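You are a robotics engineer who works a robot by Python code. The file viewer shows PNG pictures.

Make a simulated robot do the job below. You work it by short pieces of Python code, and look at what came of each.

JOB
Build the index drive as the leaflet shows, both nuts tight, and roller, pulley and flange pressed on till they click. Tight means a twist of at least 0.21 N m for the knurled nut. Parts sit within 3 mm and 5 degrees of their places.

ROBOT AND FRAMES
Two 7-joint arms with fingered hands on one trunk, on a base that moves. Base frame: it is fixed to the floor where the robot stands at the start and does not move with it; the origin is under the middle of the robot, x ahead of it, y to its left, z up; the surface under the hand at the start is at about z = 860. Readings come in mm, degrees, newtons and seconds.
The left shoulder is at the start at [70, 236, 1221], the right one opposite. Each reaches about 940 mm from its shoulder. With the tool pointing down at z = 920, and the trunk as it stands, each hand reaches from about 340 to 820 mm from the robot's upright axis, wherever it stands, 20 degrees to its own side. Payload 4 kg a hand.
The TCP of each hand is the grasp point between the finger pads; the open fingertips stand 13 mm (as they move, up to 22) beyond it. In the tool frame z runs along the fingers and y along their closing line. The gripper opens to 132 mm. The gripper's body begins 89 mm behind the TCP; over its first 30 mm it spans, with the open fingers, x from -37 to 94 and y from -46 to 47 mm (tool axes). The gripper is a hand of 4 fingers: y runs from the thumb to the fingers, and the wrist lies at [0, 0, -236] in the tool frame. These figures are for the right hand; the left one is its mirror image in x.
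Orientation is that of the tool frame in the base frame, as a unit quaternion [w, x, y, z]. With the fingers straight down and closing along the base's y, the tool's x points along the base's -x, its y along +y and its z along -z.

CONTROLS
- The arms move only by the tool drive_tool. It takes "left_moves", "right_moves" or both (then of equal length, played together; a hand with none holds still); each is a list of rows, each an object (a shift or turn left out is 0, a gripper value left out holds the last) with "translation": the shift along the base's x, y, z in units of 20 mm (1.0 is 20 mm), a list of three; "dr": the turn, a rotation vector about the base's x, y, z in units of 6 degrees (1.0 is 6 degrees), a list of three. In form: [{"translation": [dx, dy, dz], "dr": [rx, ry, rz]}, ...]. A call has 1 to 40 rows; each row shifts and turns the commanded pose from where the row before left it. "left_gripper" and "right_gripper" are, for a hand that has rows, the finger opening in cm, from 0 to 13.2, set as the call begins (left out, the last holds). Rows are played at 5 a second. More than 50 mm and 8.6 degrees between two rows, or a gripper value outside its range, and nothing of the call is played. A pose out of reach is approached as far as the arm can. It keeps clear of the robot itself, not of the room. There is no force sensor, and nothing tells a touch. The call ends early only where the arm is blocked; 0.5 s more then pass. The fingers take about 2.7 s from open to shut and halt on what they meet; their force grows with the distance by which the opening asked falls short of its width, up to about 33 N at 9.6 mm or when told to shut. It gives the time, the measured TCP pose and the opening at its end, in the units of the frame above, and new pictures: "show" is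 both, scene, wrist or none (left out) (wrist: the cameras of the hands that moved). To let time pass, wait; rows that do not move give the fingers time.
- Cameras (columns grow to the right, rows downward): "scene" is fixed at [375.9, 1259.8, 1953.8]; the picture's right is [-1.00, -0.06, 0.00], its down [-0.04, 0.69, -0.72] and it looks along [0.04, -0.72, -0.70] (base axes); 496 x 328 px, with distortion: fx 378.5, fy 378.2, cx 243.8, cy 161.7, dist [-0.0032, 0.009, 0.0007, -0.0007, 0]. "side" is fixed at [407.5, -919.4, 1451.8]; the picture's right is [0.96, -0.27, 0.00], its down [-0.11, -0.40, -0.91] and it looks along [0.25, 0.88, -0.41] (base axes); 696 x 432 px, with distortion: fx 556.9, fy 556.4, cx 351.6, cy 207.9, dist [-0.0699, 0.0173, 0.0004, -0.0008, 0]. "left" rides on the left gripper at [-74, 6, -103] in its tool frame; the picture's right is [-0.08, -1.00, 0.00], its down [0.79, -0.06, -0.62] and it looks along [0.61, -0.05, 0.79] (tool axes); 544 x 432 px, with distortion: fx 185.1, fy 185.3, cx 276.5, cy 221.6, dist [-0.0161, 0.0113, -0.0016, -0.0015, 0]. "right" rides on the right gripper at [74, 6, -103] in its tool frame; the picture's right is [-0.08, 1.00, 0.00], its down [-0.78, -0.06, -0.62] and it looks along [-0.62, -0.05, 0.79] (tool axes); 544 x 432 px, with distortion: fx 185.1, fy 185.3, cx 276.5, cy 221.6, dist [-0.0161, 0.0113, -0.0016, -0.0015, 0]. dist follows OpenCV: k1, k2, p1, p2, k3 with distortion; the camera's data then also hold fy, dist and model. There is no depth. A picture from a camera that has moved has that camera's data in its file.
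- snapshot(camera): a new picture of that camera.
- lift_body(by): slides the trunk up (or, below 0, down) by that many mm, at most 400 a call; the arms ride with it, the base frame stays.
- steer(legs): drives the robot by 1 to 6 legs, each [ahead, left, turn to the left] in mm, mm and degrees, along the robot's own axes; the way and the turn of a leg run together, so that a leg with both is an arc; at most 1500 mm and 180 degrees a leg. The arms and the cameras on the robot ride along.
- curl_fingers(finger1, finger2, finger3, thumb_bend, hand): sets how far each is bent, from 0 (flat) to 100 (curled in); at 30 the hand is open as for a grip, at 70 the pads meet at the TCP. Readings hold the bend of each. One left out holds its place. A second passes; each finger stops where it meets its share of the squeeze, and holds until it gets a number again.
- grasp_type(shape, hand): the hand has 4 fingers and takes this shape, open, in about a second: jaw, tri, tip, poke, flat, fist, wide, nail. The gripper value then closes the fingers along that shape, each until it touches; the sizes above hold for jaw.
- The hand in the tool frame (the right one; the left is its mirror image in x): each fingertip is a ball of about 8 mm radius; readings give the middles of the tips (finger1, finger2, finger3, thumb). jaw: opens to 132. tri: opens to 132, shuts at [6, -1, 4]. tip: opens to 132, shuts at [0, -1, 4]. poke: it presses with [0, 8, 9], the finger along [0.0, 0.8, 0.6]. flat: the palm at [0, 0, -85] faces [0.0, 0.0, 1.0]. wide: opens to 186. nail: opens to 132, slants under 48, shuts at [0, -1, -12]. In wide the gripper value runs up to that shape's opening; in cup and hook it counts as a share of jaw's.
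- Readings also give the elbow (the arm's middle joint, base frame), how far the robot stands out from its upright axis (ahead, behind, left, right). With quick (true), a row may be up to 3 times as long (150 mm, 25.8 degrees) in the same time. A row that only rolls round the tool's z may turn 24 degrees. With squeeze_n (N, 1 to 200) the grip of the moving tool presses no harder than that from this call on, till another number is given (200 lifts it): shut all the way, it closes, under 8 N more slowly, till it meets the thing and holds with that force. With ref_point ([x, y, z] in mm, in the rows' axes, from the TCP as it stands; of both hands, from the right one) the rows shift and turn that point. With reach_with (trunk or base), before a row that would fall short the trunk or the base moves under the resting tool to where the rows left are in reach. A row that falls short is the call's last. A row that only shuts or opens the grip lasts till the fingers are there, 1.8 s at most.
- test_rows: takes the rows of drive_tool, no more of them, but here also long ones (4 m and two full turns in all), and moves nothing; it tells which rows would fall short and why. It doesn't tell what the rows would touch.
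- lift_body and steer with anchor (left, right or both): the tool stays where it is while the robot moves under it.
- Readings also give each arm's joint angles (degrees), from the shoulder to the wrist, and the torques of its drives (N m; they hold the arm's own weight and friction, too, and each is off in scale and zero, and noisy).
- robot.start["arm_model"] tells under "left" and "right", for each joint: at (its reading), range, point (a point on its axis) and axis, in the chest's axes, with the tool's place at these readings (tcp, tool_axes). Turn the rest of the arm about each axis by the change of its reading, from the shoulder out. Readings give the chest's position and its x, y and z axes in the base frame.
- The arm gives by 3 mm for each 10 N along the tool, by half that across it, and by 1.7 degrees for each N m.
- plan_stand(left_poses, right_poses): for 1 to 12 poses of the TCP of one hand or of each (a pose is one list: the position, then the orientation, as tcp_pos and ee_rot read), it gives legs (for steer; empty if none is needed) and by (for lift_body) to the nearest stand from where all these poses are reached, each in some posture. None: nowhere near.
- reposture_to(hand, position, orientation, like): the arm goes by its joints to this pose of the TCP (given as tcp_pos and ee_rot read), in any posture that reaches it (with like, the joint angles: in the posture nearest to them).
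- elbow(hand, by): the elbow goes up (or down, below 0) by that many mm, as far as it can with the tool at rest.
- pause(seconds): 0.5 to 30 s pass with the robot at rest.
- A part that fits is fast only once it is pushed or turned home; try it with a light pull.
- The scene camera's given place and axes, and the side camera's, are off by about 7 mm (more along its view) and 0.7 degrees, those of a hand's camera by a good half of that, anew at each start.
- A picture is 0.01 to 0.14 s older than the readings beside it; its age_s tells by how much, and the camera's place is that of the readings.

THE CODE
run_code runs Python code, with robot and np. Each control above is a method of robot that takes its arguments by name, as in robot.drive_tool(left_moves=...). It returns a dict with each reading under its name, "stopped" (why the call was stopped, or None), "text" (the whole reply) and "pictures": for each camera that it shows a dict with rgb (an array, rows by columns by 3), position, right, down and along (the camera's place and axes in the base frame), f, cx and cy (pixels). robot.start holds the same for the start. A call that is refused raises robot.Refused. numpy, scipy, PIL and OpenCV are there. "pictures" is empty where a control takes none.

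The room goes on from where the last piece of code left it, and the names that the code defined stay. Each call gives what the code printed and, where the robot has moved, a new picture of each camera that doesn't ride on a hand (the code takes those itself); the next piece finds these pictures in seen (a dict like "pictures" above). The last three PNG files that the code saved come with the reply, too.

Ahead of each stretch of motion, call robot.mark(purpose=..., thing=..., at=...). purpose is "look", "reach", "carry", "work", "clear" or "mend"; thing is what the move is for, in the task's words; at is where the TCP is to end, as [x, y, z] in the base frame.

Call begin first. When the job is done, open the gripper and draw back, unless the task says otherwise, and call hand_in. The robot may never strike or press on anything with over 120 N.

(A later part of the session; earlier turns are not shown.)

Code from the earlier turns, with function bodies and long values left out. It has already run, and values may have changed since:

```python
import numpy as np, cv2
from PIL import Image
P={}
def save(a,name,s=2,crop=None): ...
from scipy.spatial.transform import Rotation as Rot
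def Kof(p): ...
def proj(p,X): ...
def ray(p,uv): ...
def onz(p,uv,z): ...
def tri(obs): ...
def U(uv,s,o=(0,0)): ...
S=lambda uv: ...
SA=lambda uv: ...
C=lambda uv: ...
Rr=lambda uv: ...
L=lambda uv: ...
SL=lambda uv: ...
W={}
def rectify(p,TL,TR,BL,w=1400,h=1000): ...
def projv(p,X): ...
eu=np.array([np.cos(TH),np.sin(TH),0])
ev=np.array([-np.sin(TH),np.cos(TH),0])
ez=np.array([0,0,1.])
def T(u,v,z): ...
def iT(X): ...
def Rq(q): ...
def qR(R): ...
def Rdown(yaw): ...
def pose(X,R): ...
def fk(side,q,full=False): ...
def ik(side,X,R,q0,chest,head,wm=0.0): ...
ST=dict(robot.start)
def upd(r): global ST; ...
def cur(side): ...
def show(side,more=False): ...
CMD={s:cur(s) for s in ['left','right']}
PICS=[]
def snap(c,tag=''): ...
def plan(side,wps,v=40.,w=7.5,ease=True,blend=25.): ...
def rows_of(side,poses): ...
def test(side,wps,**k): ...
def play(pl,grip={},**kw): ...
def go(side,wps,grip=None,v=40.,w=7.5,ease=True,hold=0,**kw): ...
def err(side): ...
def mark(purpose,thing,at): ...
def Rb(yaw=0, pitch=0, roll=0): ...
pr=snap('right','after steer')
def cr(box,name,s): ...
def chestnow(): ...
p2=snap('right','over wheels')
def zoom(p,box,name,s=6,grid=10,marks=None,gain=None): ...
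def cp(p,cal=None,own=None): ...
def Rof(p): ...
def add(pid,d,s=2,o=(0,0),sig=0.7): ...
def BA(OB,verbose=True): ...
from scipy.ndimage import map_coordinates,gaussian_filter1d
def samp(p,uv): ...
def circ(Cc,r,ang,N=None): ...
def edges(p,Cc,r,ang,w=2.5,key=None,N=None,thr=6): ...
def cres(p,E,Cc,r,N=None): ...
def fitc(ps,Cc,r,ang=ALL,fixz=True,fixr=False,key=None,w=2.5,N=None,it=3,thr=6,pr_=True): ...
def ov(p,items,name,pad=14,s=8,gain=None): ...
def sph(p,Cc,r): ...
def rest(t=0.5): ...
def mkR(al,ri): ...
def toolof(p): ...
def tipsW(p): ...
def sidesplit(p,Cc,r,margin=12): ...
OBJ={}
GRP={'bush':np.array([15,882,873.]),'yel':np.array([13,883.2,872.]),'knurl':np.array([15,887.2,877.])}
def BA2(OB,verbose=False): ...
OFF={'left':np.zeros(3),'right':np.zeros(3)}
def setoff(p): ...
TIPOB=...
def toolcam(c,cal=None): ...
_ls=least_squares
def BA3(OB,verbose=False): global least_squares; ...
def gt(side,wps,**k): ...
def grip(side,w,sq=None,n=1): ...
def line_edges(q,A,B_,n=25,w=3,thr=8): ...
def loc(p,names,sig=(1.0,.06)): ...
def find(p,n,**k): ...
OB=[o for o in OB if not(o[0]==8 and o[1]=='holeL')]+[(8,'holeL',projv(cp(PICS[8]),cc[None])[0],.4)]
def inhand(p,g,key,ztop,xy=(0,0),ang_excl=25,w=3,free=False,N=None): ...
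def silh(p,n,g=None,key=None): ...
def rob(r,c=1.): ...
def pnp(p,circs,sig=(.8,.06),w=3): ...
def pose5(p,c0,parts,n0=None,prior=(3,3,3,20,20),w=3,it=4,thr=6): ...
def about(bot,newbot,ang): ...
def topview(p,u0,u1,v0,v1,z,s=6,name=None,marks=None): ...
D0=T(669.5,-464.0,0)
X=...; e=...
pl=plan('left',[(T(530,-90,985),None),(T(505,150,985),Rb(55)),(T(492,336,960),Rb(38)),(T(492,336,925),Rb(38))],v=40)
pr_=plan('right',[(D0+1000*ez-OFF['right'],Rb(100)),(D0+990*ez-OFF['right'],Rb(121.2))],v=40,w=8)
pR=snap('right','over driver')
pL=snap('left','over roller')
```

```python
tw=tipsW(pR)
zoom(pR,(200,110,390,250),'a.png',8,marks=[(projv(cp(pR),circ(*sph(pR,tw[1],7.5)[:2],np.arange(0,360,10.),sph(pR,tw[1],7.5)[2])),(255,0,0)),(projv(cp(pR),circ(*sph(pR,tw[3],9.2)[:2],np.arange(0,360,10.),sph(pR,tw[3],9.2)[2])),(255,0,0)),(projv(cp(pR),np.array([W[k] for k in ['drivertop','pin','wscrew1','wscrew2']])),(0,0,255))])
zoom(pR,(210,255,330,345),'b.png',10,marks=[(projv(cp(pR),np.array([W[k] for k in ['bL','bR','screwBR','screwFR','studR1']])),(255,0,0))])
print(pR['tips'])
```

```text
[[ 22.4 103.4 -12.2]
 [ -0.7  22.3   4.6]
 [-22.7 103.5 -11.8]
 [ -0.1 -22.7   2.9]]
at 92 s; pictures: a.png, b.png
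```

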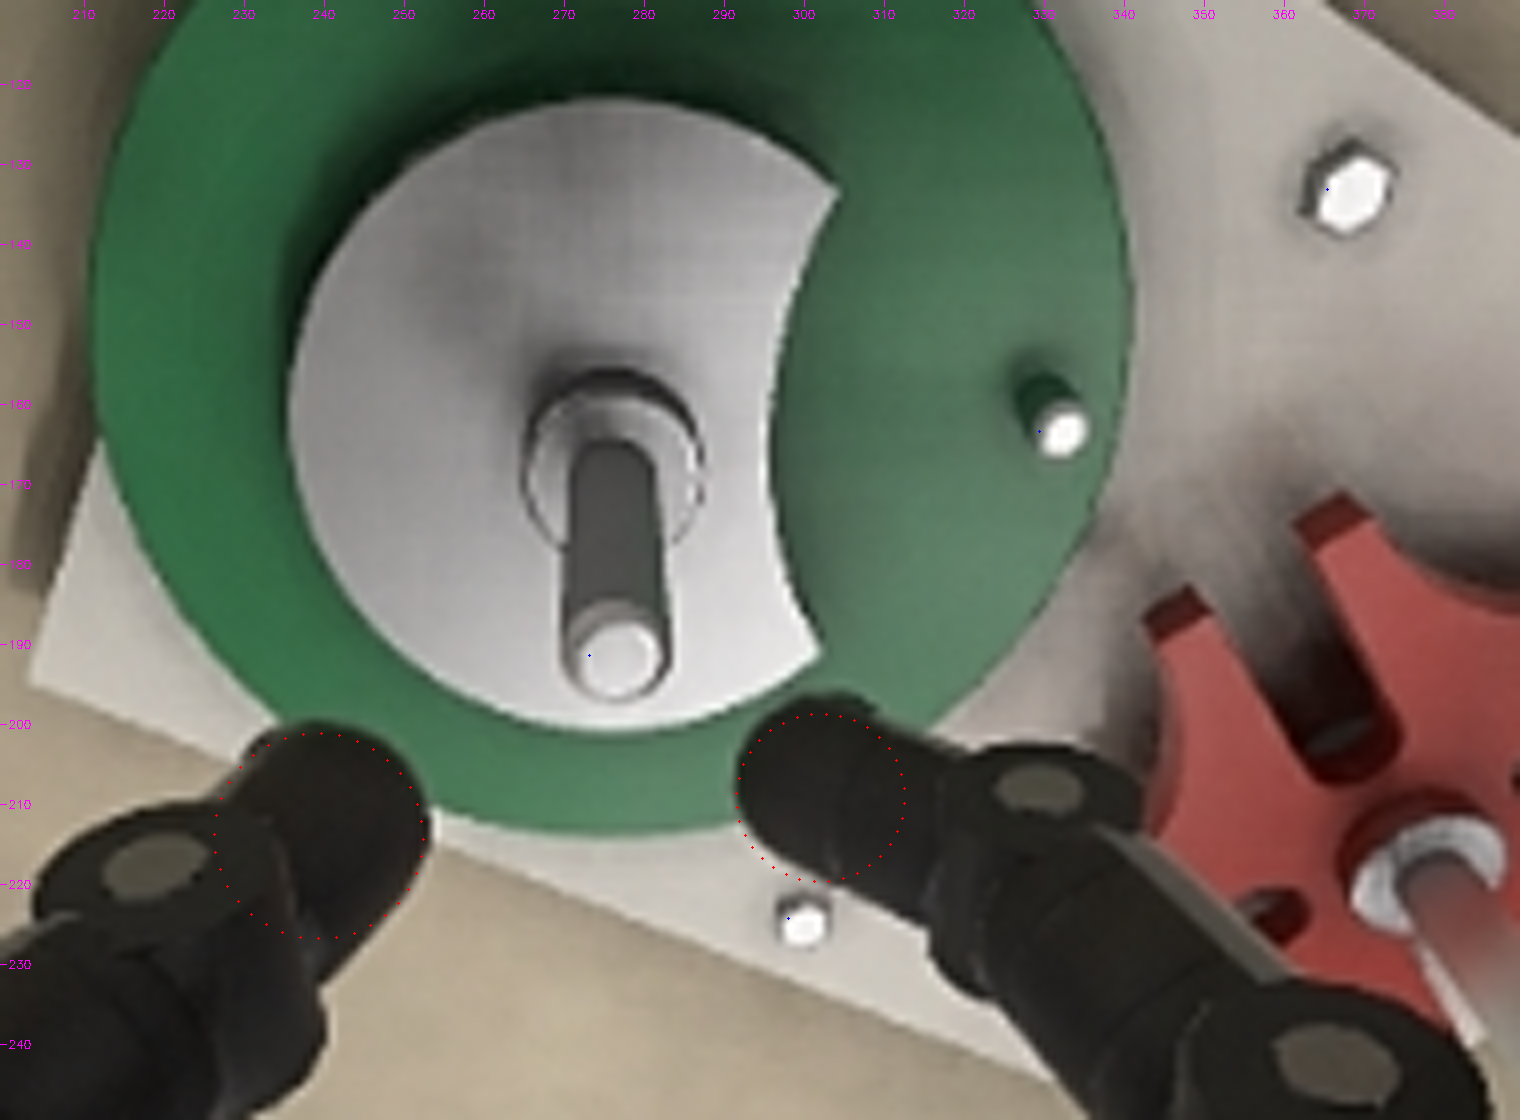

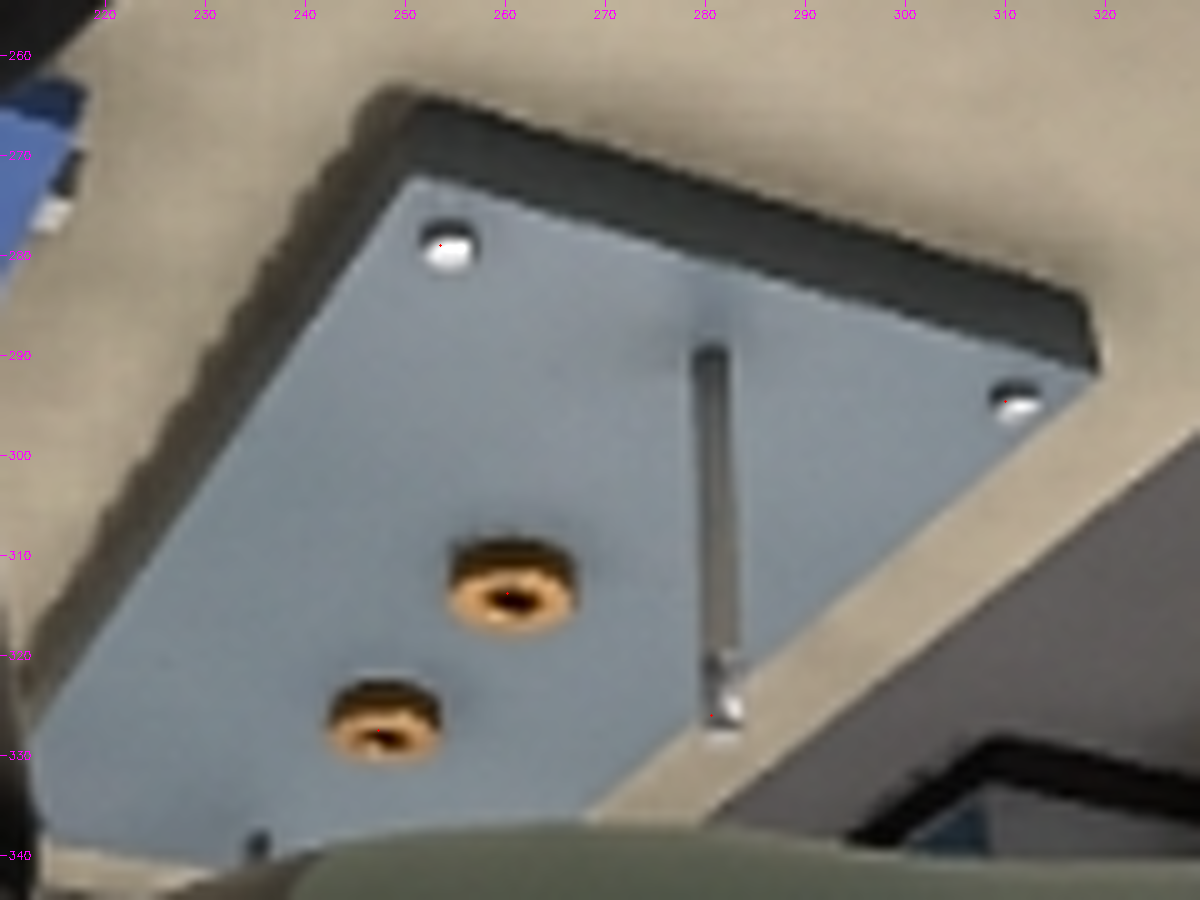

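```python
TIPOB+=[('right',[0,21.7,5.1],(301.7,206.4)),('right',[0,-23.5,3.7],(240.7,212.4))]
add(pR['id'],{'drivertop':(617,657),'pin':(1062,430),'wscrew2':(1353,194),'wscrew1':(803,928)},8,(200,110),.4)
add(pR['id'],{'screwBR':(451,252),'screwFR':(1017,407),'studR1':(724,727)},10,(210,255),.5)
W['lock']=T(669.6,-464,905);GRP['lock']=np.array([43.1,905,905.]);OBJ['lock']=dict(g='lock',key=(-1,0,-1),pics=[4,7,pR['id']],top=True)
_ss=sidesplit
def sidesplit(p,Cc,r,margin=12):
    if abs(r-43.1)<1.2 and np.linalg.norm((Cc-D0)[:2])<10: return np.arange(-95,158,3.),np.array([])
    return _ss(p,Cc,r,margin)
OBJ['lock']['pics']=[4,7]
BA3(OB);OBJ['lock']['pics']=[4,7,pR['id']];BA3(OB)
for n in ['lock','drivertop','pin','startop','holeL','holeR','studR0','studR1','studL0','studL1','bush3','pulley']: print(n,iT(W[n]))
for c,X,uv in TIPOB: print(projv(toolcam(c),np.array([X],float))[0]-uv)
setoff(pR)
```

```text
scene [-0.74 -2.28  2.86  0.6   0.03  0.15] [5.37 5.33 4.32 0.21 0.21 0.21]
side [ 1.34  3.96 -2.87 -0.23  0.29  0.06] [3.1  3.91 3.48 0.19 0.15 0.17]
left [-4.14  0.43 -6.17 -0.24 -0.24 -0.05] [0.35 0.48 0.73 0.1  0.08 0.07]
right [ 2.49  0.86 -3.18  0.09  0.2   0.22] [0.53 0.69 0.95 0.12 0.1  0.09]
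bush [ 14.78 883.95 876.04]
yel [ 12.44 887.61 876.8 ]
knurl [ 14.91 890.56 880.1 ]
bushP [ 14.77 887.15 879.25]
lock [ 43.2  905.39 905.  ]
0 [ 0. -0.  0.  0.  0.  0.]
1 [ 0. -0. -0. -0.  0.  0.]
2 [ 0.15 -0.23 -0.14  0.03  0.01  0.02]
3 [ 0.05  0.5   0.08 -0.03  0.07 -0.  ]
4 [ 0.15  0.17  0.08 -0.02 -0.    0.05]
5 [ 0.39 -0.02  0.63  0.07  0.03  0.05]
7 [-0.33 -0.27  0.02  0.04 -0.04 -0.  ]
8 [-0.23 -0.14 -0.24 -0.    0.01 -0.01]
10 [-0.13  0.86  0.92  0.    0.05  0.  ]
11 [ 0.06  0.38  0.61 -0.02  0.02  0.  ]
14 [-0.06  0.21 -0.41  0.01 -0.03  0.03]
18 [-0.05 -0.5  -0.4   0.02 -0.   -0.05]
20 [-0.33 -0.39 -0.27 -0.08 -0.02 -0.13]
34 [ 0.02 -0.35  0.16 -0.04 -0.03  0.02]
49 [ 0.32  0.14 -0.42  0.04 -0.01 -0.03]
scene [-0.8  -2.6   3.17  0.59  0.03  0.14] [5.37 5.39 4.33 0.21 0.21 0.21]
side [ 1.26  4.28 -2.62 -0.21  0.28  0.07] [3.07 3.92 3.44 0.19 0.14 0.17]
left [-4.15  0.43 -6.26 -0.25 -0.24 -0.06] [0.35 0.48 0.73 0.1  0.08 0.07]
right [ 2.47  0.81 -3.07  0.09  0.23  0.25] [0.52 0.69 0.92 0.12 0.1  0.09]
bush [ 14.78 884.07 876.16]
yel [ 12.44 887.74 876.95]
knurl [ 14.9  890.7  880.27]
bushP [ 14.77 887.15 879.25]
lock [ 43.06 905.22 905.  ]
0 [ 0. -0.  0.  0.  0.  0.]
1 [ 0. -0. -0. -0.  0.  0.]
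2 [ 0.13 -0.22 -0.15  0.02  0.01  0.02]
3 [ 0.04  0.48  0.07 -0.03  0.07 -0.01]
4 [ 0.21  0.12  0.04 -0.02 -0.    0.03]
5 [ 0.38 -0.01  0.64  0.07  0.03  0.06]
7 [-0.34 -0.19 -0.07  0.05 -0.02 -0.  ]
8 [-0.24 -0.15 -0.22 -0.    0.01 -0.  ]
10 [-0.14  0.89  0.94  0.    0.05  0.  ]
11 [ 0.06  0.4   0.65 -0.02  0.02  0.  ]
14 [-0.05  0.23 -0.39  0.01 -0.03  0.03]
18 [-0.04 -0.47 -0.39  0.02 -0.   -0.05]
20 [-0.34 -0.4  -0.26 -0.08 -0.02 -0.14]
34 [-0.01 -0.33  0.12 -0.03 -0.03  0.02]
49 [ 0.34  0.07 -0.2   0.03 -0.02 -0.02]
lock [ 668.63 -464.66  905.22]
drivertop [ 668.43 -464.27  960.04]
pin [ 616.79 -494.77  905.66]
startop [ 523.19 -464.76  960.14]
holeL [533.6  -32.82 878.66]
holeR [ 533.51 -117.98  879.43]
studR0 [ 533.4  -220.12  879.76]
studR1 [ 533.64 -220.05  954.15]
studL0 [533.52  70.26 880.27]
studL1 [533.73  69.4  954.71]
bush3 [458.64 345.34 884.34]
pulley [ 801.36 -610.78  876.66]
[ 0.6  -0.61]
[-1.3  -0.04]
[-1.23  0.85]
[-1.52 -0.06]
[0.57 1.22]
[-0.7   0.52]
true [ 671.56 -463.35  992.83] off [-0.24 -2.55  1.63] rot [-0.01  0.07  0.04]
at 92 s; pictures: none, as the robot has not moved
```

```python
HL=T(533.7,-32.6,879.6);HR=T(533.7,-117.8,879.6);GRP['bushP']=np.array([14.77,887.8,879.9]);W['bL']=HL+8.2*ez;W['bR']=HR+8.2*ez
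D0=T(668.55,-464.5,0);Rd=Rb(121.2)
tg=D0+942.5*ez-Rd.apply([0,-0.6,0])
gt('right',[(tg+28*ez,None),(tg,None)],v=14,hold=2)
pa=snap('right','driver pre')
LK=lambda c:[(c,43.1,np.arange(-95,158,3.),(-1,0,-1))]
s=pnp(pa,[(W['lock'],43.06,np.arange(-95,10,2.),(-1,0,-1)),(W['lock'],43.06,np.arange(60,158,2.),(-1,0,-1))]);setoff(pa)
X,R=toolof(pa);print('shaft in tool',R.inv().apply(D0+938*ez-X))
ov(pa,[(W['lock'],43.1),(D0+960*ez,6),(D0+938*ez,6)],'a.png',pad=20,s=8)
```

```text
true [ 668.27 -463.87  941.84] off [-0.01 -1.61  0.97] rot [-0.18  0.15  0.01]
shaft in tool [0.68 0.07 3.84]
at 95 s; pictures: scene, side, a.png
```

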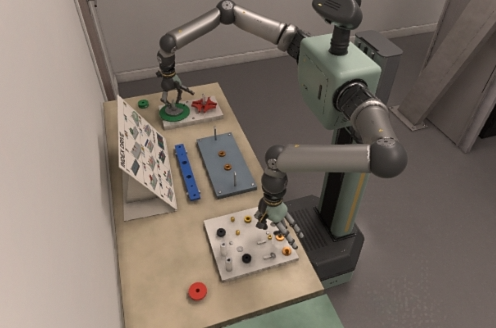

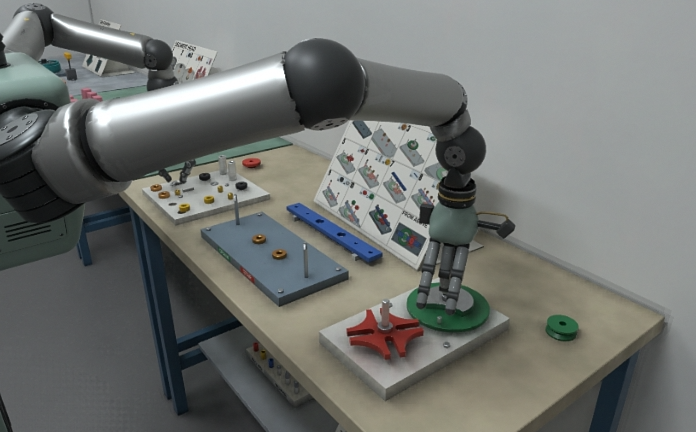

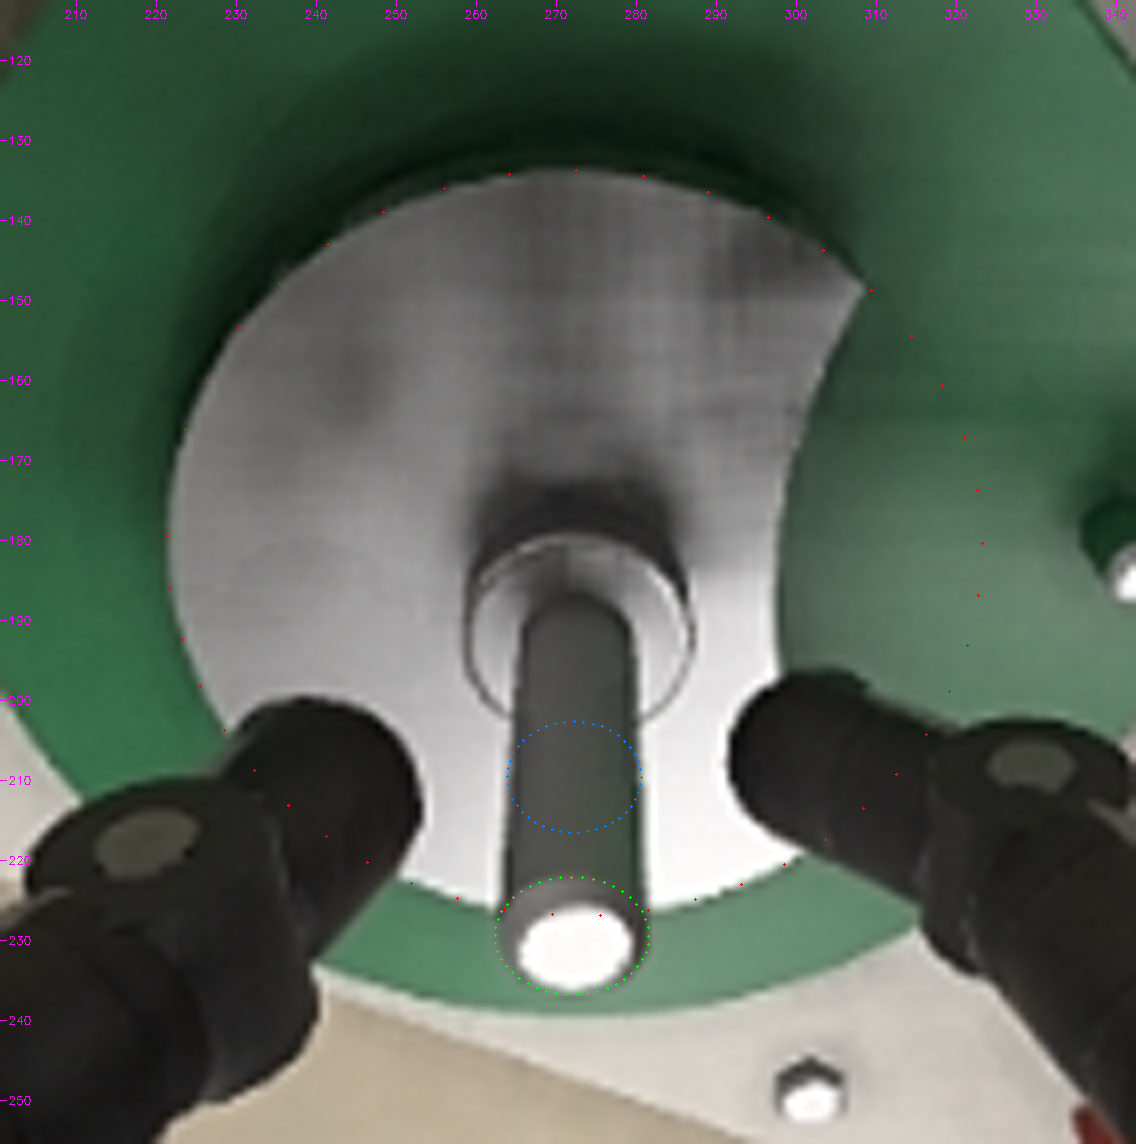

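```python
grip('right',0,28);rest(0.8);show('right',True)
pg=snap('right','driver grip')
mark('carry','driver wheel',HL+67*ez)
X=CMD['right'][0]
play({'right':[(X+T(0,0,z),Rd) for z in (2,5,10,10)]});show('right',True)
pb=snap('right','driver lift10')
def driverpose(p,c0,pinang,n0=None,w=4):
    X,R=toolof(p);a=np.arange(pinang+55,pinang+305,3.)
    fa,na=_ss(p,c0-12.3*ez,72.1);fa=np.arange(fa[0],fa[-1],2.)
    return pose5(p,c0,[(0,43.06,a,(-1,0,-1)),(12.3,72.1,fa,(1,-.3,.5))],n0=n0,prior=(5,5,5,10,10),w=w)
for q,dz in ((pg,0),(pb,10)): c,n=driverpose(q,W['lock']+dz*ez,211)
ov(pb,[(c,43.1,n),(c+55.5*n,5,n),(c-12.3*n,72.1,n)],'a.png',pad=15,s=7)
```

```text
right uvz [ 666.73 -463.53  940.  ] rot [121.3    0.22  -0.29] w 8.2 q [114.4, 40.0, -133.0, 70.7, -70.7, 26.0, -93.0] t 97.2
  tips [[23.8, 78.8, 2.3], [0.9, 10.0, 4.1], [-22.6, 78.2, 2.5], [0.1, -12.1, 1.7]] bend [27.0, 69.0, 27.0, 67.0] tq [22.91, -5.84, 6.48, -4.71, 0.38, -0.23, 0.05]
right uvz [ 668.38 -464.82  948.6 ] rot [121.3    0.18  -0.18] w 8.1 q [115.3, 40.0, -133.0, 70.5, -71.6, 26.5, -93.5] t 98.2
  tips [[23.4, 77.0, 3.6], [0.9, 10.0, 4.1], [-23.3, 77.2, 2.7], [0.1, -12.1, 1.7]] bend [27.0, 69.0, 27.0, 67.0] tq [24.4, -5.75, 7.44, -4.83, 0.08, -0.04, 0.03]
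pose [ 668.43 -464.71  905.12] normal [0.   0.01 1.  ] tilt 0.4 tool [ 1.36 -0.37 35.04] [67, 137] med 0.10 sd [0.05 0.04 0.07 0.08 0.08]
pose [ 668.48 -464.35  914.35] normal [-0.   -0.03  1.  ] tilt 1.5 tool [ 0.57 -0.89 35.46] [66, 133] med 0.10 sd [0.05 0.04 0.07 0.08 0.09]
at 98 s; pictures: scene, side, a.png
```

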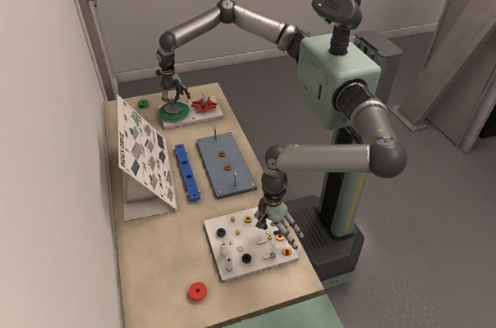

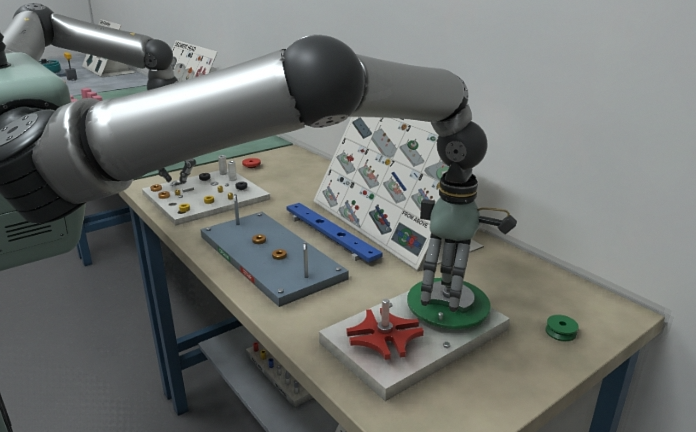

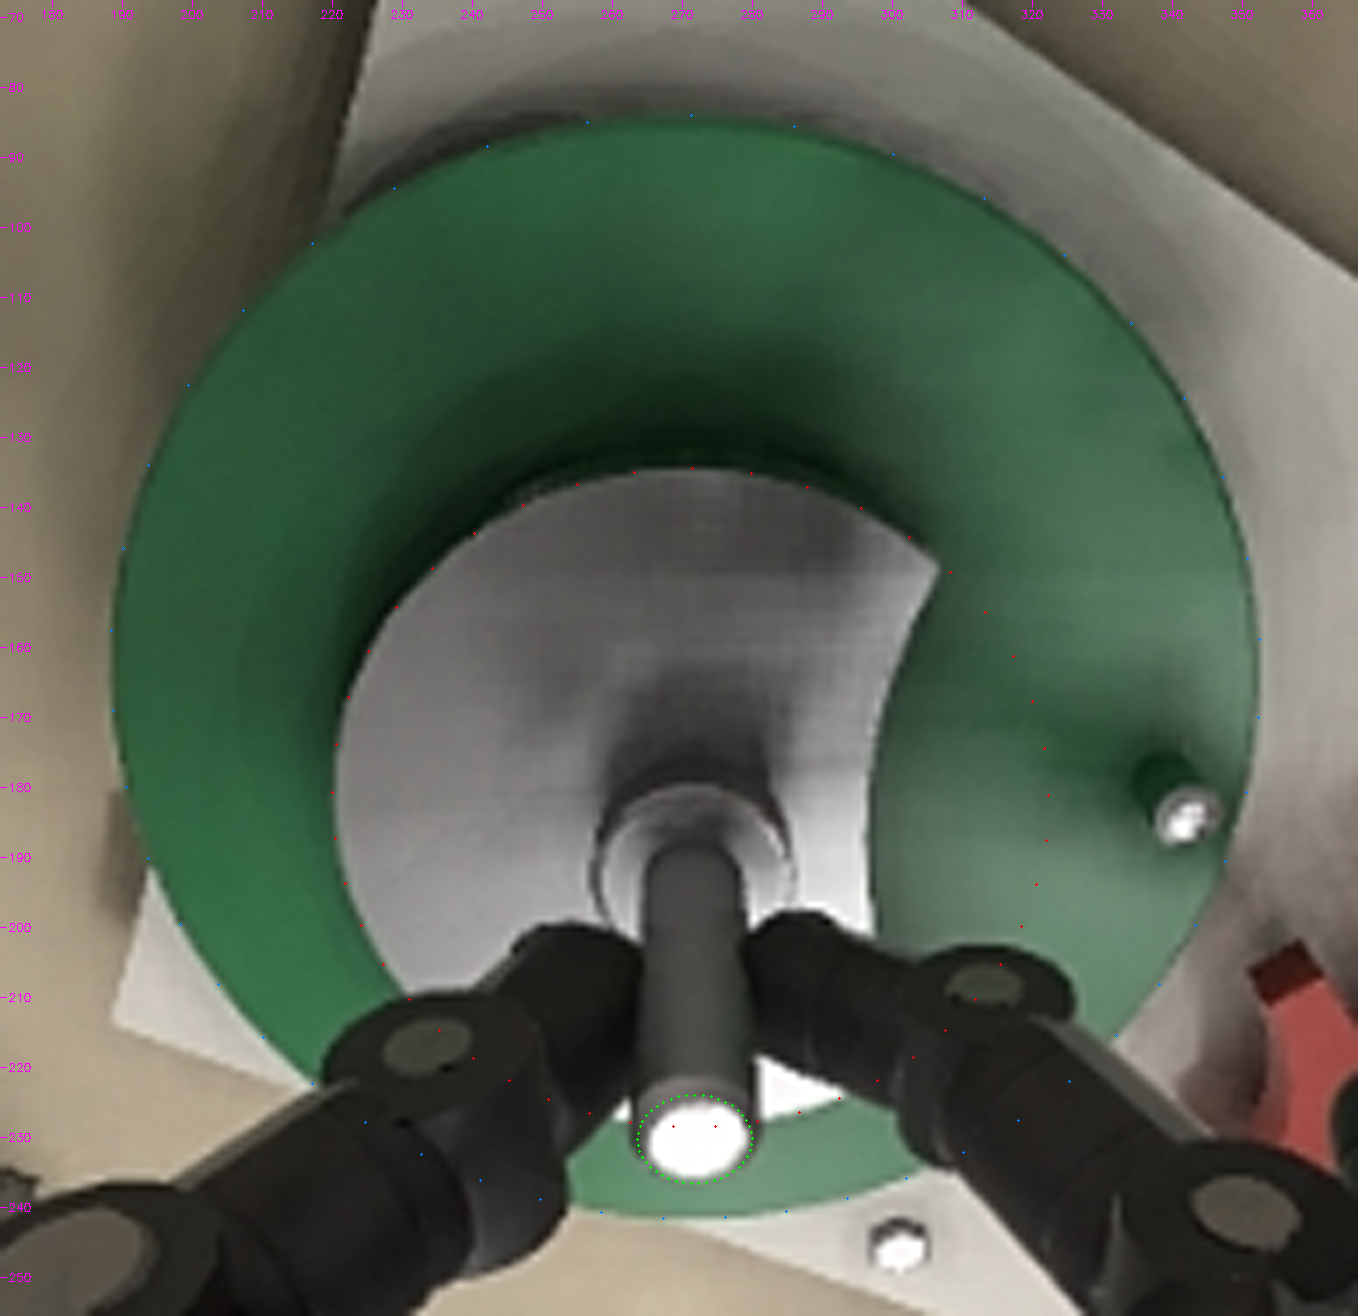

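```python
OFF['right']=T(0,-1.5,0)
gt('right',[(D0+975*ez,None),(T(655,-430,1035),Rb(112)),(T(590,-270,1048),Rb(60)),(T(540,-70,1045),Rb(5)),(T(533.7,-32,1020),Rb(0)),(T(533.7,-32,985),Rb(0))],v=26,w=7,hold=2);show('right',True)
pa=snap('right','driver hover');X,R=toolof(pa);setoff(pa)
c,n=driverpose(pa,X+R.apply([0.5,-0.9,35.5]),90,w=7)
ov(pa,[(c,43.1,n),(c+55.5*n,5,n),(c-12.3*n,72.1,n),(W['bR'],14.77)],'a.png',pad=45,s=7)
```

```text
right uvz [532.88 -30.86 986.3 ] rot [0.16 0.13 0.09] w 8.0 q [119.1, 5.5, -112.5, 98.0, -66.5, 25.9, 92.3] t 104.0
  tips [[22.2, 77.9, 3.2], [0.9, 10.0, 4.1], [-23.2, 78.4, 3.3], [0.1, -12.1, 1.7]] bend [27.0, 69.0, 27.0, 67.0] tq [21.38, 3.37, 8.25, -4.7, -0.06, -0.12, 0.08]
true [531.7  -31.   985.54] off [-2.   -0.5   0.54] rot [0.16 0.04 0.09]
pose [530.86 -32.8  949.05] normal [-0.01  0.05  1.  ] tilt 2.7 tool [ 0.82 -1.9  36.48] [65, 134] med 0.17 sd [0.04 0.05 0.07 0.1  0.09]
at 104 s; pictures: scene, side, a.png
```

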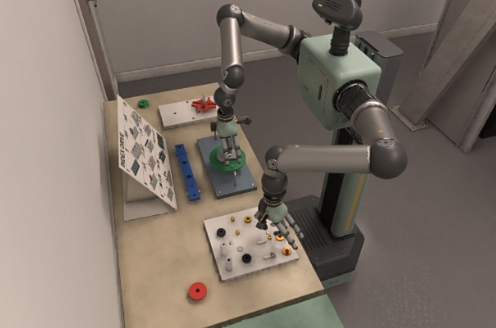

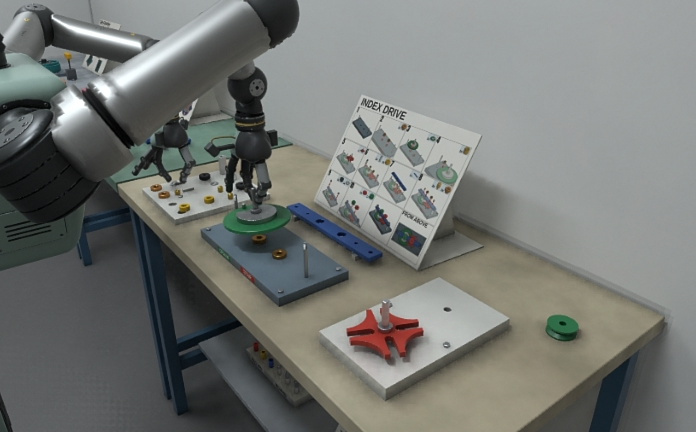

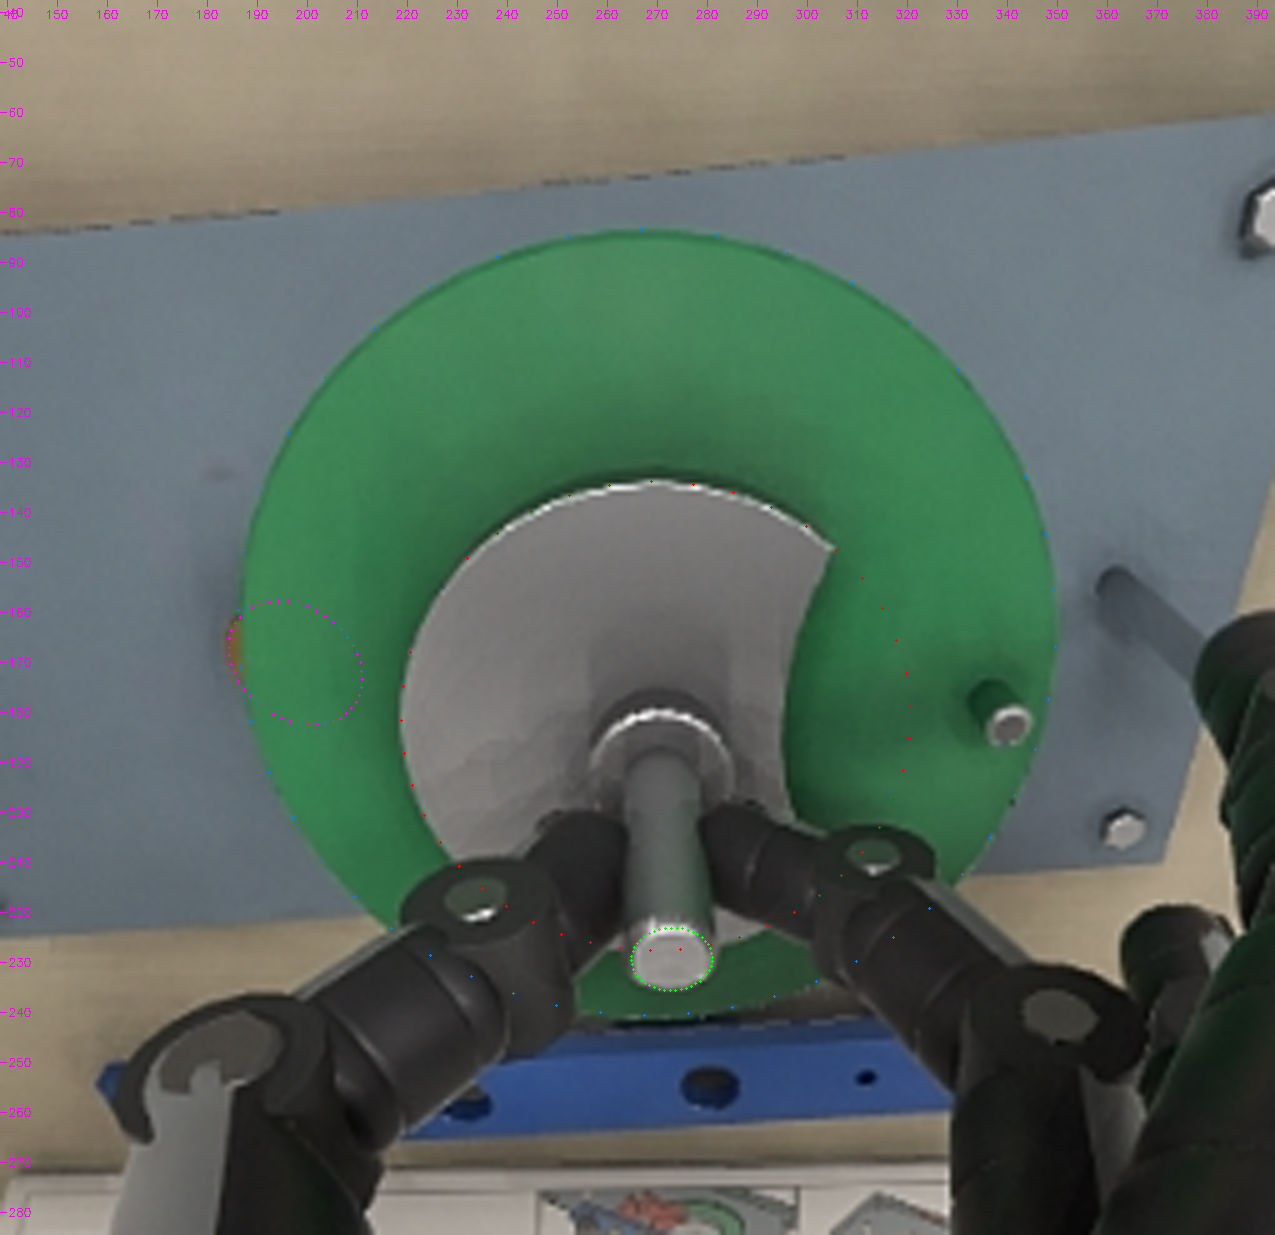

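```python
PL=dict(c=T(533.7,-75.2,879.6),a=80.,b=172.,ang=0.)
def plate_lines(PL):
    Q=Rot.from_rotvec(np.radians(PL['ang'])*ez);c=PL['c'];A=Q.apply(eu)*PL['a'];B_=Q.apply(ev)*PL['b']
    return {'front':(c-A-B_,c-A+B_),'back':(c+A-B_,c+A+B_),'left':(c-A+B_,c+A+B_),'right':(c-A-B_,c+A-B_)}
def lres(q,E,A,B_):
    d=np.atleast_2d(ray(q,E));n=np.cross(A-q['position'],B_-q['position']);n/=np.linalg.norm(n);return (d@n)*q['f']
def plate_edges(p,which=None,w=3,PL_=None):
    q=cp(p);out={};L_=plate_lines(PL_ or PL)
    for k,(A,B_) in L_.items():
        if which and k not in which: continue
        n=int(np.linalg.norm(B_-A)/5);X=A+(B_-A)*np.linspace(.03,.97,n)[:,None];uv=projv(q,X);t=projv(q,X+(B_-A)*1e-3)-uv;t/=np.linalg.norm(t,axis=1)[:,None]+1e-12;nn=np.c_[t[:,1],-t[:,0]]
        o=projv(q,X+(X-PL['c'])*.01)-uv;nn*=np.sign((nn*o).sum(1))[:,None]
        s=np.arange(-w,w+.01,.1);pr_=samp(q,uv[:,None]+s[None,:,None]*nn[:,None])
        g=(gaussian_filter1d(pr_,4,axis=1,order=1,mode='nearest')*10)@np.array([1,0,-1.]);kk=g.argmax(1)
        inner=pr_[:,0];outer=pr_[:,-1]
        ok=(kk>1)&(kk<len(s)-2)&(g.max(1)>5)&(uv[:,0]>5)&(uv[:,1]>5)&(uv[:,0]<538)&(uv[:,1]<426)&(inner[:,2]>inner[:,0]*1.06)&(inner[:,2]>inner[:,1]*.98)&(inner.sum(1)>130)&(outer.sum(1)>60)&(outer[:,0]>outer[:,2]*.9)
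        if ok.sum()>2: out[k]=(uv+s[kk][:,None]*nn)[ok]
    return out
for it in range(2):
    Ed={i:plate_edges(PICS[i],wh,w=5 if it==0 else 2) for i,wh in {4:None,3:['front','back','left','right'],34:['front','back','right'],8:['back'],49:['front','back']}.items()}
    def mk(x): return dict(c=T(x[0],x[1],879.6),a=x[2],b=x[3],ang=x[4])
    def f(x):
        L_=plate_lines(mk(x));return np.concatenate([lres(cp(PICS[i]),E,*L_[k]) for i,d in Ed.items() for k,E in d.items()])
    s=_ls(f,[*iT(PL['c'])[:2],PL['a'],PL['b'],PL['ang']],loss='cauchy',f_scale=.3);PL=mk(s.x);print(s.x)
L_=plate_lines(PL)
for i,d in Ed.items(): print(i,{k:(len(E),np.median(lres(cp(PICS[i]),E,*L_[k])).round(2)) for k,E in d.items()})
def locplate(p,which=None,circs=[],sig=(.9,.06)):
    p['own']=p.get('own',np.zeros(6));L_=plate_lines(PL)
    for it in range(2):
        Ed=plate_edges(p,which,w=3.5 if it==0 else 2);q=cp(p);Es=[edges(q,c,r,a,3 if it==0 else 1.6,k) for c,r,a,k in circs]
        def f(x):
            q=cp(p,None,x);return np.concatenate([rob(lres(q,E,*L_[k])/.3)*min(1,np.sqrt(6/len(E))) for k,E in Ed.items()]+[rob(cres(q,E,c[0],c[1])/.4)*.6 for E,c in zip(Es,circs) if len(E)>1]+[x/np.array([sig[0]]*3+[sig[1]]*3)])
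        s=_ls(f,p['own']);p['own']=s.x
    print('own',iT(s.x[:3]),s.x[3:],{k:(len(E),np.median(lres(cp(p),E,*L_[k])).round(2)) for k,E in Ed.items()});setoff(p)
locplate(pa)
X,R=toolof(pa);c,n=driverpose(pa,X+R.apply([0.8,-1.9,36.5]),90,n0=n);print('end',iT(c-40*n))
zoom(pa,(0,0,544,330),'a.png',3,grid=20,marks=[(E,(255,0,0)) for E in plate_edges(pa).values()])
zoom(seen['side'],(210,190,320,275),'b.png',10,marks=[(projv(cp(P['side']),np.array([c-40*n,c-30*n,W['bL'],W['bR']])),(255,0,0))])
```

```text
[533.79 -75.71  80.16 175.37   0.02]
[533.8  -75.7   80.17 175.34   0.02]
4 {'front': (70, np.float64(0.11)), 'back': (70, np.float64(-0.1)), 'left': (30, np.float64(-0.01)), 'right': (31, np.float64(-0.3))}
3 {'front': (70, np.float64(-0.58)), 'back': (61, np.float64(-0.16)), 'left': (31, np.float64(0.04)), 'right': (31, np.float64(0.02))}
34 {'front': (55, np.float64(-0.09)), 'back': (56, np.float64(0.07)), 'right': (29, np.float64(0.34))}
8 {'back': (38, np.float64(-0.14))}
49 {'front': (48, np.float64(0.24)), 'back': (60, np.float64(0.27))}
own [ 1.04 -0.63  0.88] [-0.03 -0.01 -0.04] {'front': (70, np.float64(0.0)), 'back': (32, np.float64(-0.08)), 'left': (26, np.float64(-0.01)), 'right': (31, np.float64(-0.01))}
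true [532.8  -31.65 986.46] off [-0.9  -1.15  1.46] rot [0.12 0.01 0.11]
pose [531.95 -33.43 950.1 ] normal [-0.02  0.05  1.  ] tilt 2.8 tool [ 0.84 -1.86 36.36] [65, 133] med 0.16 sd [0.04 0.05 0.07 0.1  0.1 ]
end [532.56 -35.32 910.15]
at 104 s; pictures: a.png, b.png
```

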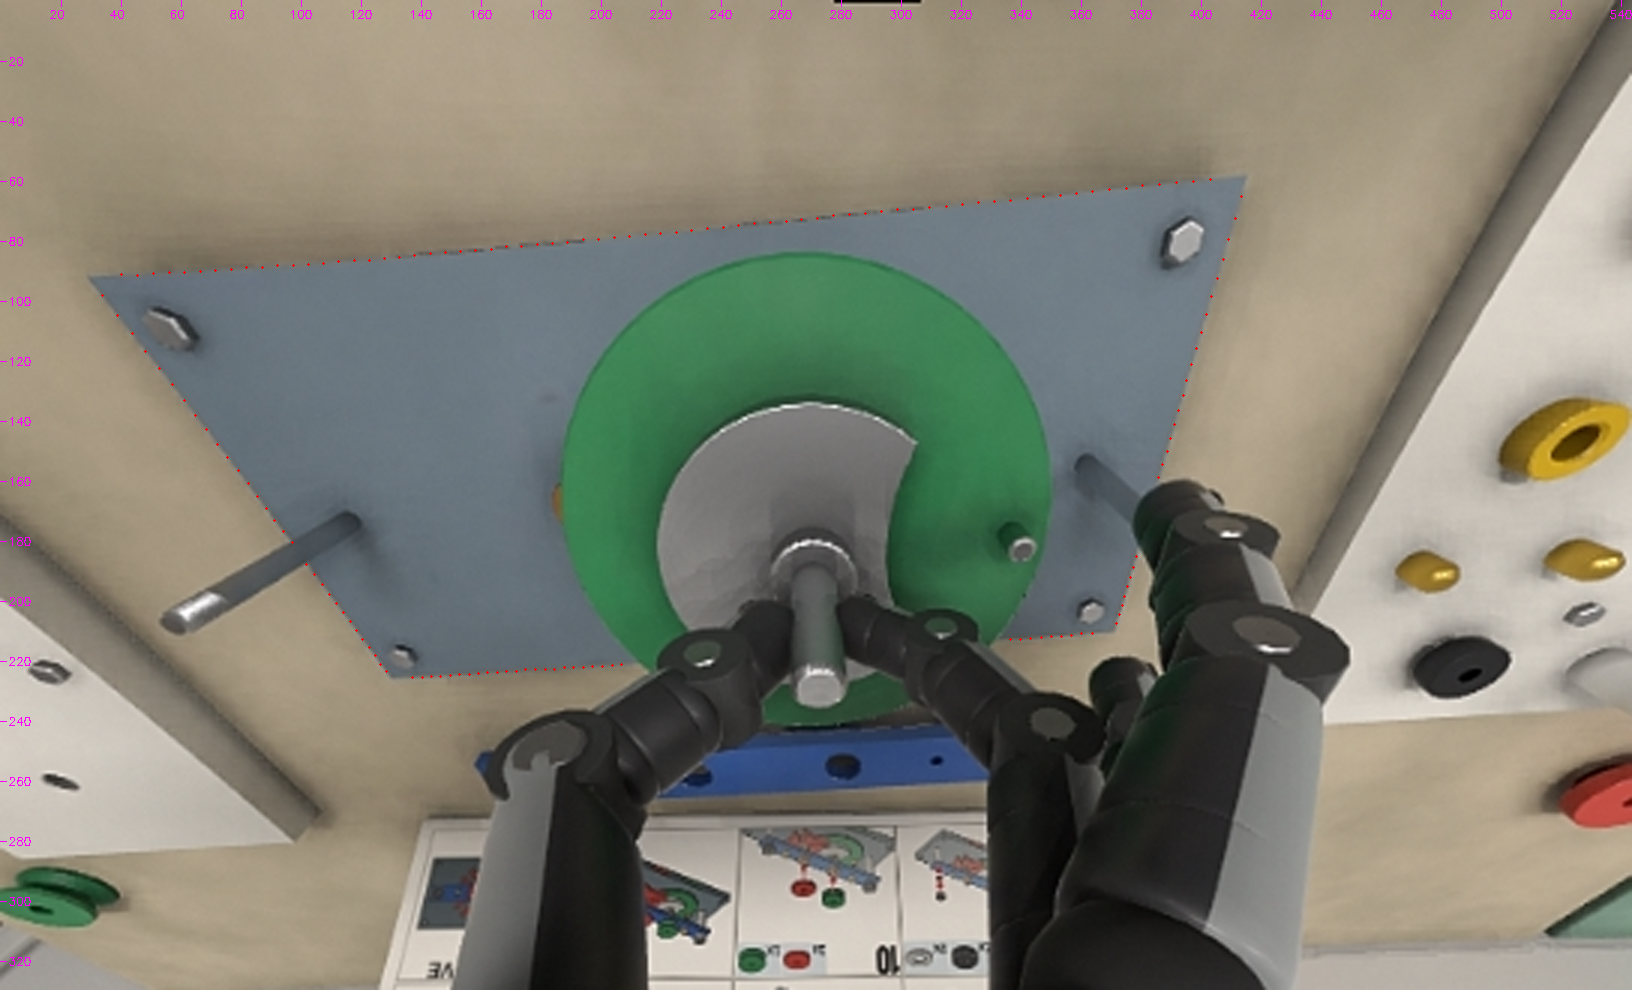

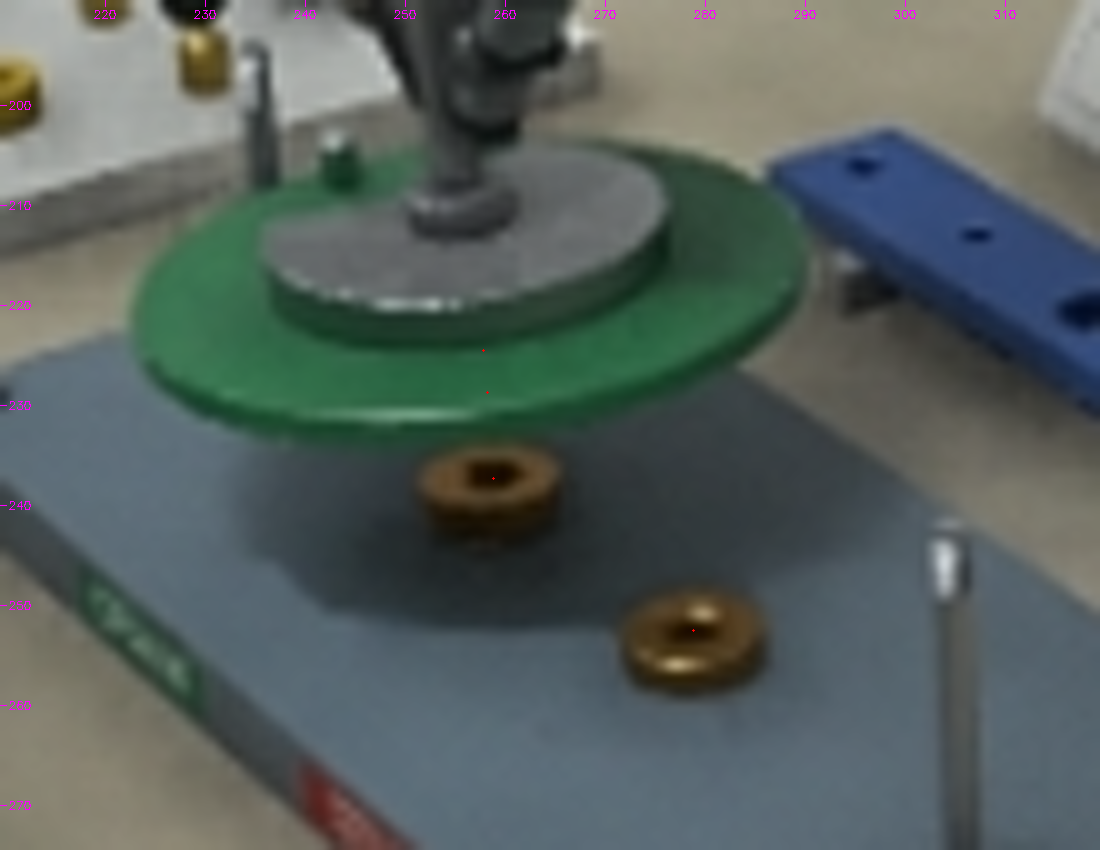

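```python
HL=T(533.8,-33.15,879.6);HR=T(533.8,-118.2,879.6);W['bL']=HL+8.2*ez;W['bR']=HR+8.2*ez;SL_=T(533.8,69.3,879.6);SR_=T(533.8,-220.7,879.6)
def align(n,frac=1.):
    a=np.cross(n,ez);return Rot.from_rotvec(a/(np.linalg.norm(a)+1e-12)*np.arcsin(np.linalg.norm(a))*frac)
def aim(p,pt,n,newpt,yaw=0,frac=1.):
    """command pose that brings held point pt (world, seen in p) to newpt with axis n made vertical"""
    side=p['cam'];X,R=toolof(p);Q=Rot.from_rotvec(np.radians(yaw)*ez)*align(n,frac)
    return newpt+Q.apply(X-pt)-OFF[side],Q*CMD[side][1]
pinW=onz(cp(pa),(340.3,182.5),c[2]+0.5-60*n@ev);d=iT(pinW-c);pinang=np.degrees(np.arctan2(d[1],d[0]));print('pin',d,pinang)
Xc,Rc=aim(pa,c-40*n,n,HL+12.5*ez,yaw=90-pinang)
go('right',[(Xc,Rc)],v=7,hold=2)
pb=snap('right','driver hover2');locplate(pb)
X,R=toolof(pb);c,n=driverpose(pb,X+R.apply([0.8,-1.9,36.5]),90);print('end',iT(c-40*n))
```

```text
pin [ 0.37 60.03 -2.33] 89.6505233112621
own [ 0.83 -0.33  0.42] [-0.02  0.   -0.04] {'front': (68, np.float64(-0.0)), 'back': (35, np.float64(-0.08)), 'left': (26, np.float64(-0.03)), 'right': (27, np.float64(-0.0))}
true [535.95 -33.2  968.2 ] off [-0.15 -1.28  1.17] rot [-0.   -0.12 -0.18]
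pose [534.56 -33.66 931.95] normal [-0.01  0.01  1.  ] tilt 1.0 tool [ 0.92 -2.16 36.21] [67, 152] med 0.11 sd [0.03 0.05 0.07 0.1  0.08]
end [534.95 -34.2  891.95]
at 105 s; pictures: scene, side
```

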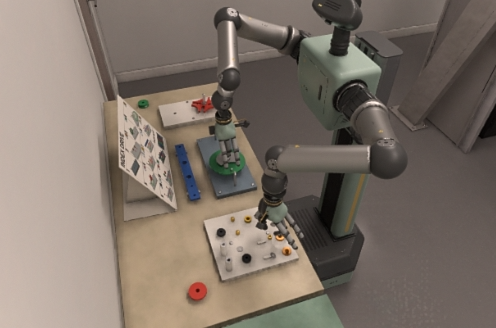

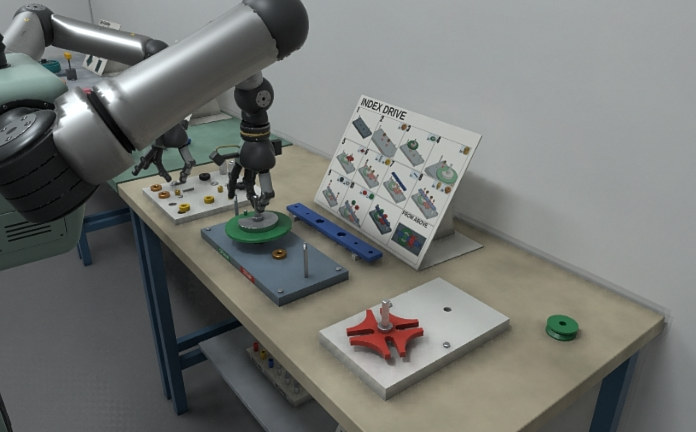

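```python
Xc,Rc=aim(pb,c-40*n,n,HL+10*ez,frac=.8)
play({'right':[(Xc+T(0,0,-dz),Rc) for dz in (0,1.5,4,7,10,12,12,12)]})
pb=snap('right','driver half');locplate(pb)
X,R=toolof(pb);c,n=driverpose(pb,X+R.apply([0.8,-1.9,36.5]),90);print('end',iT(c-40*n));show('right',True)
```

```text
own [-0.49 -0.25  1.35] [-0.02 -0.01 -0.04] {'front': (65, np.float64(0.07)), 'back': (23, np.float64(-0.21)), 'left': (20, np.float64(-0.01)), 'right': (24, np.float64(0.01))}
true [534.59 -34.17 953.  ] off [-0.96 -2.47  0.33] rot [-0.04 -0.07 -0.15]
pose [533.18 -34.15 916.95] normal [-0.01 -0.    1.  ] tilt 0.5 tool [ 0.62 -2.04 36.02] [64, 152] med 0.10 sd [0.03 0.05 0.08 0.11 0.08]
end [533.52 -34.05 876.95]
right uvz [535.9  -32.48 950.9 ] rot [0.22 2.45 2.45] w 8.0 q [115.1, 7.9, -114.0, 98.9, -62.5, 22.5, 91.6] t 107.0
  tips [[22.2, 77.9, 3.2], [0.9, 10.0, 4.1], [-23.2, 78.4, 3.3], [0.1, -12.1, 1.7]] bend [27.0, 69.0, 27.0, 67.0] tq [22.9, 2.83, 9.04, -3.93, 0.2, 0.01, 0.07]
at 107 s; pictures: scene, side
```

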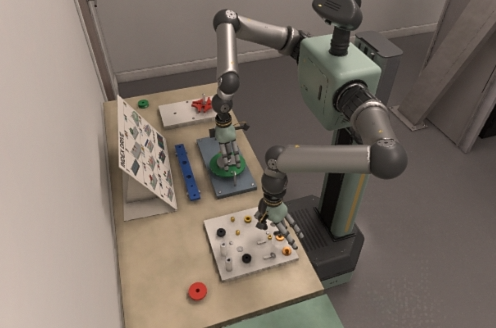

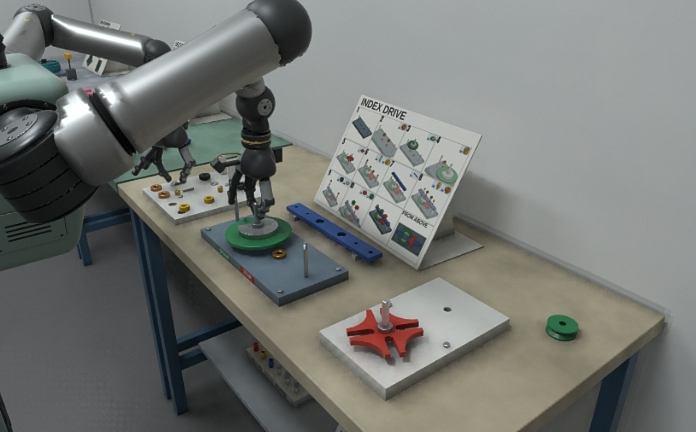

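```python
Xc,Rc=CMD['right'];Xc=Xc+T(0.3,0.7,0)
play({'right':[(Xc+T(0,0,-dz),Rc) for dz in (3,6,8,9,9,9)]})
pb=snap('right','driver seat');locplate(pb)
X,R=toolof(pb);c,n=driverpose(pb,X+R.apply([0.8,-1.9,36.0]),90);show('right',True)
```

```text
own [ 1.03 -0.24  0.06] [-0.03  0.03 -0.05] {'front': (63, np.float64(0.02)), 'back': (21, np.float64(-0.15)), 'left': (19, np.float64(-0.06)), 'right': (22, np.float64(0.06))}
true [535.58 -32.78 946.32] off [-0.27 -1.78  2.65] rot [-0.19 -0.16 -0.25]
pose [533.84 -33.03 910.64] normal [0. 0. 1.] tilt 0.2 tool [ 1.02 -2.2  35.64] [65, 152] med 0.17 sd [0.03 0.05 0.08 0.11 0.08]
right uvz [535.19 -32.09 944.8 ] rot [0.11 2.34 2.47] w 8.0 q [114.3, 7.6, -114.3, 98.4, -62.3, 21.9, 91.4] t 108.3
  tips [[22.2, 77.9, 3.2], [0.9, 10.0, 4.1], [-23.2, 78.4, 3.3], [0.1, -12.1, 1.7]] bend [27.0, 69.0, 27.0, 67.0] tq [20.7, 0.88, 7.64, -3.19, 0.19, 0.24, 0.03]
at 108 s; pictures: scene, side
```

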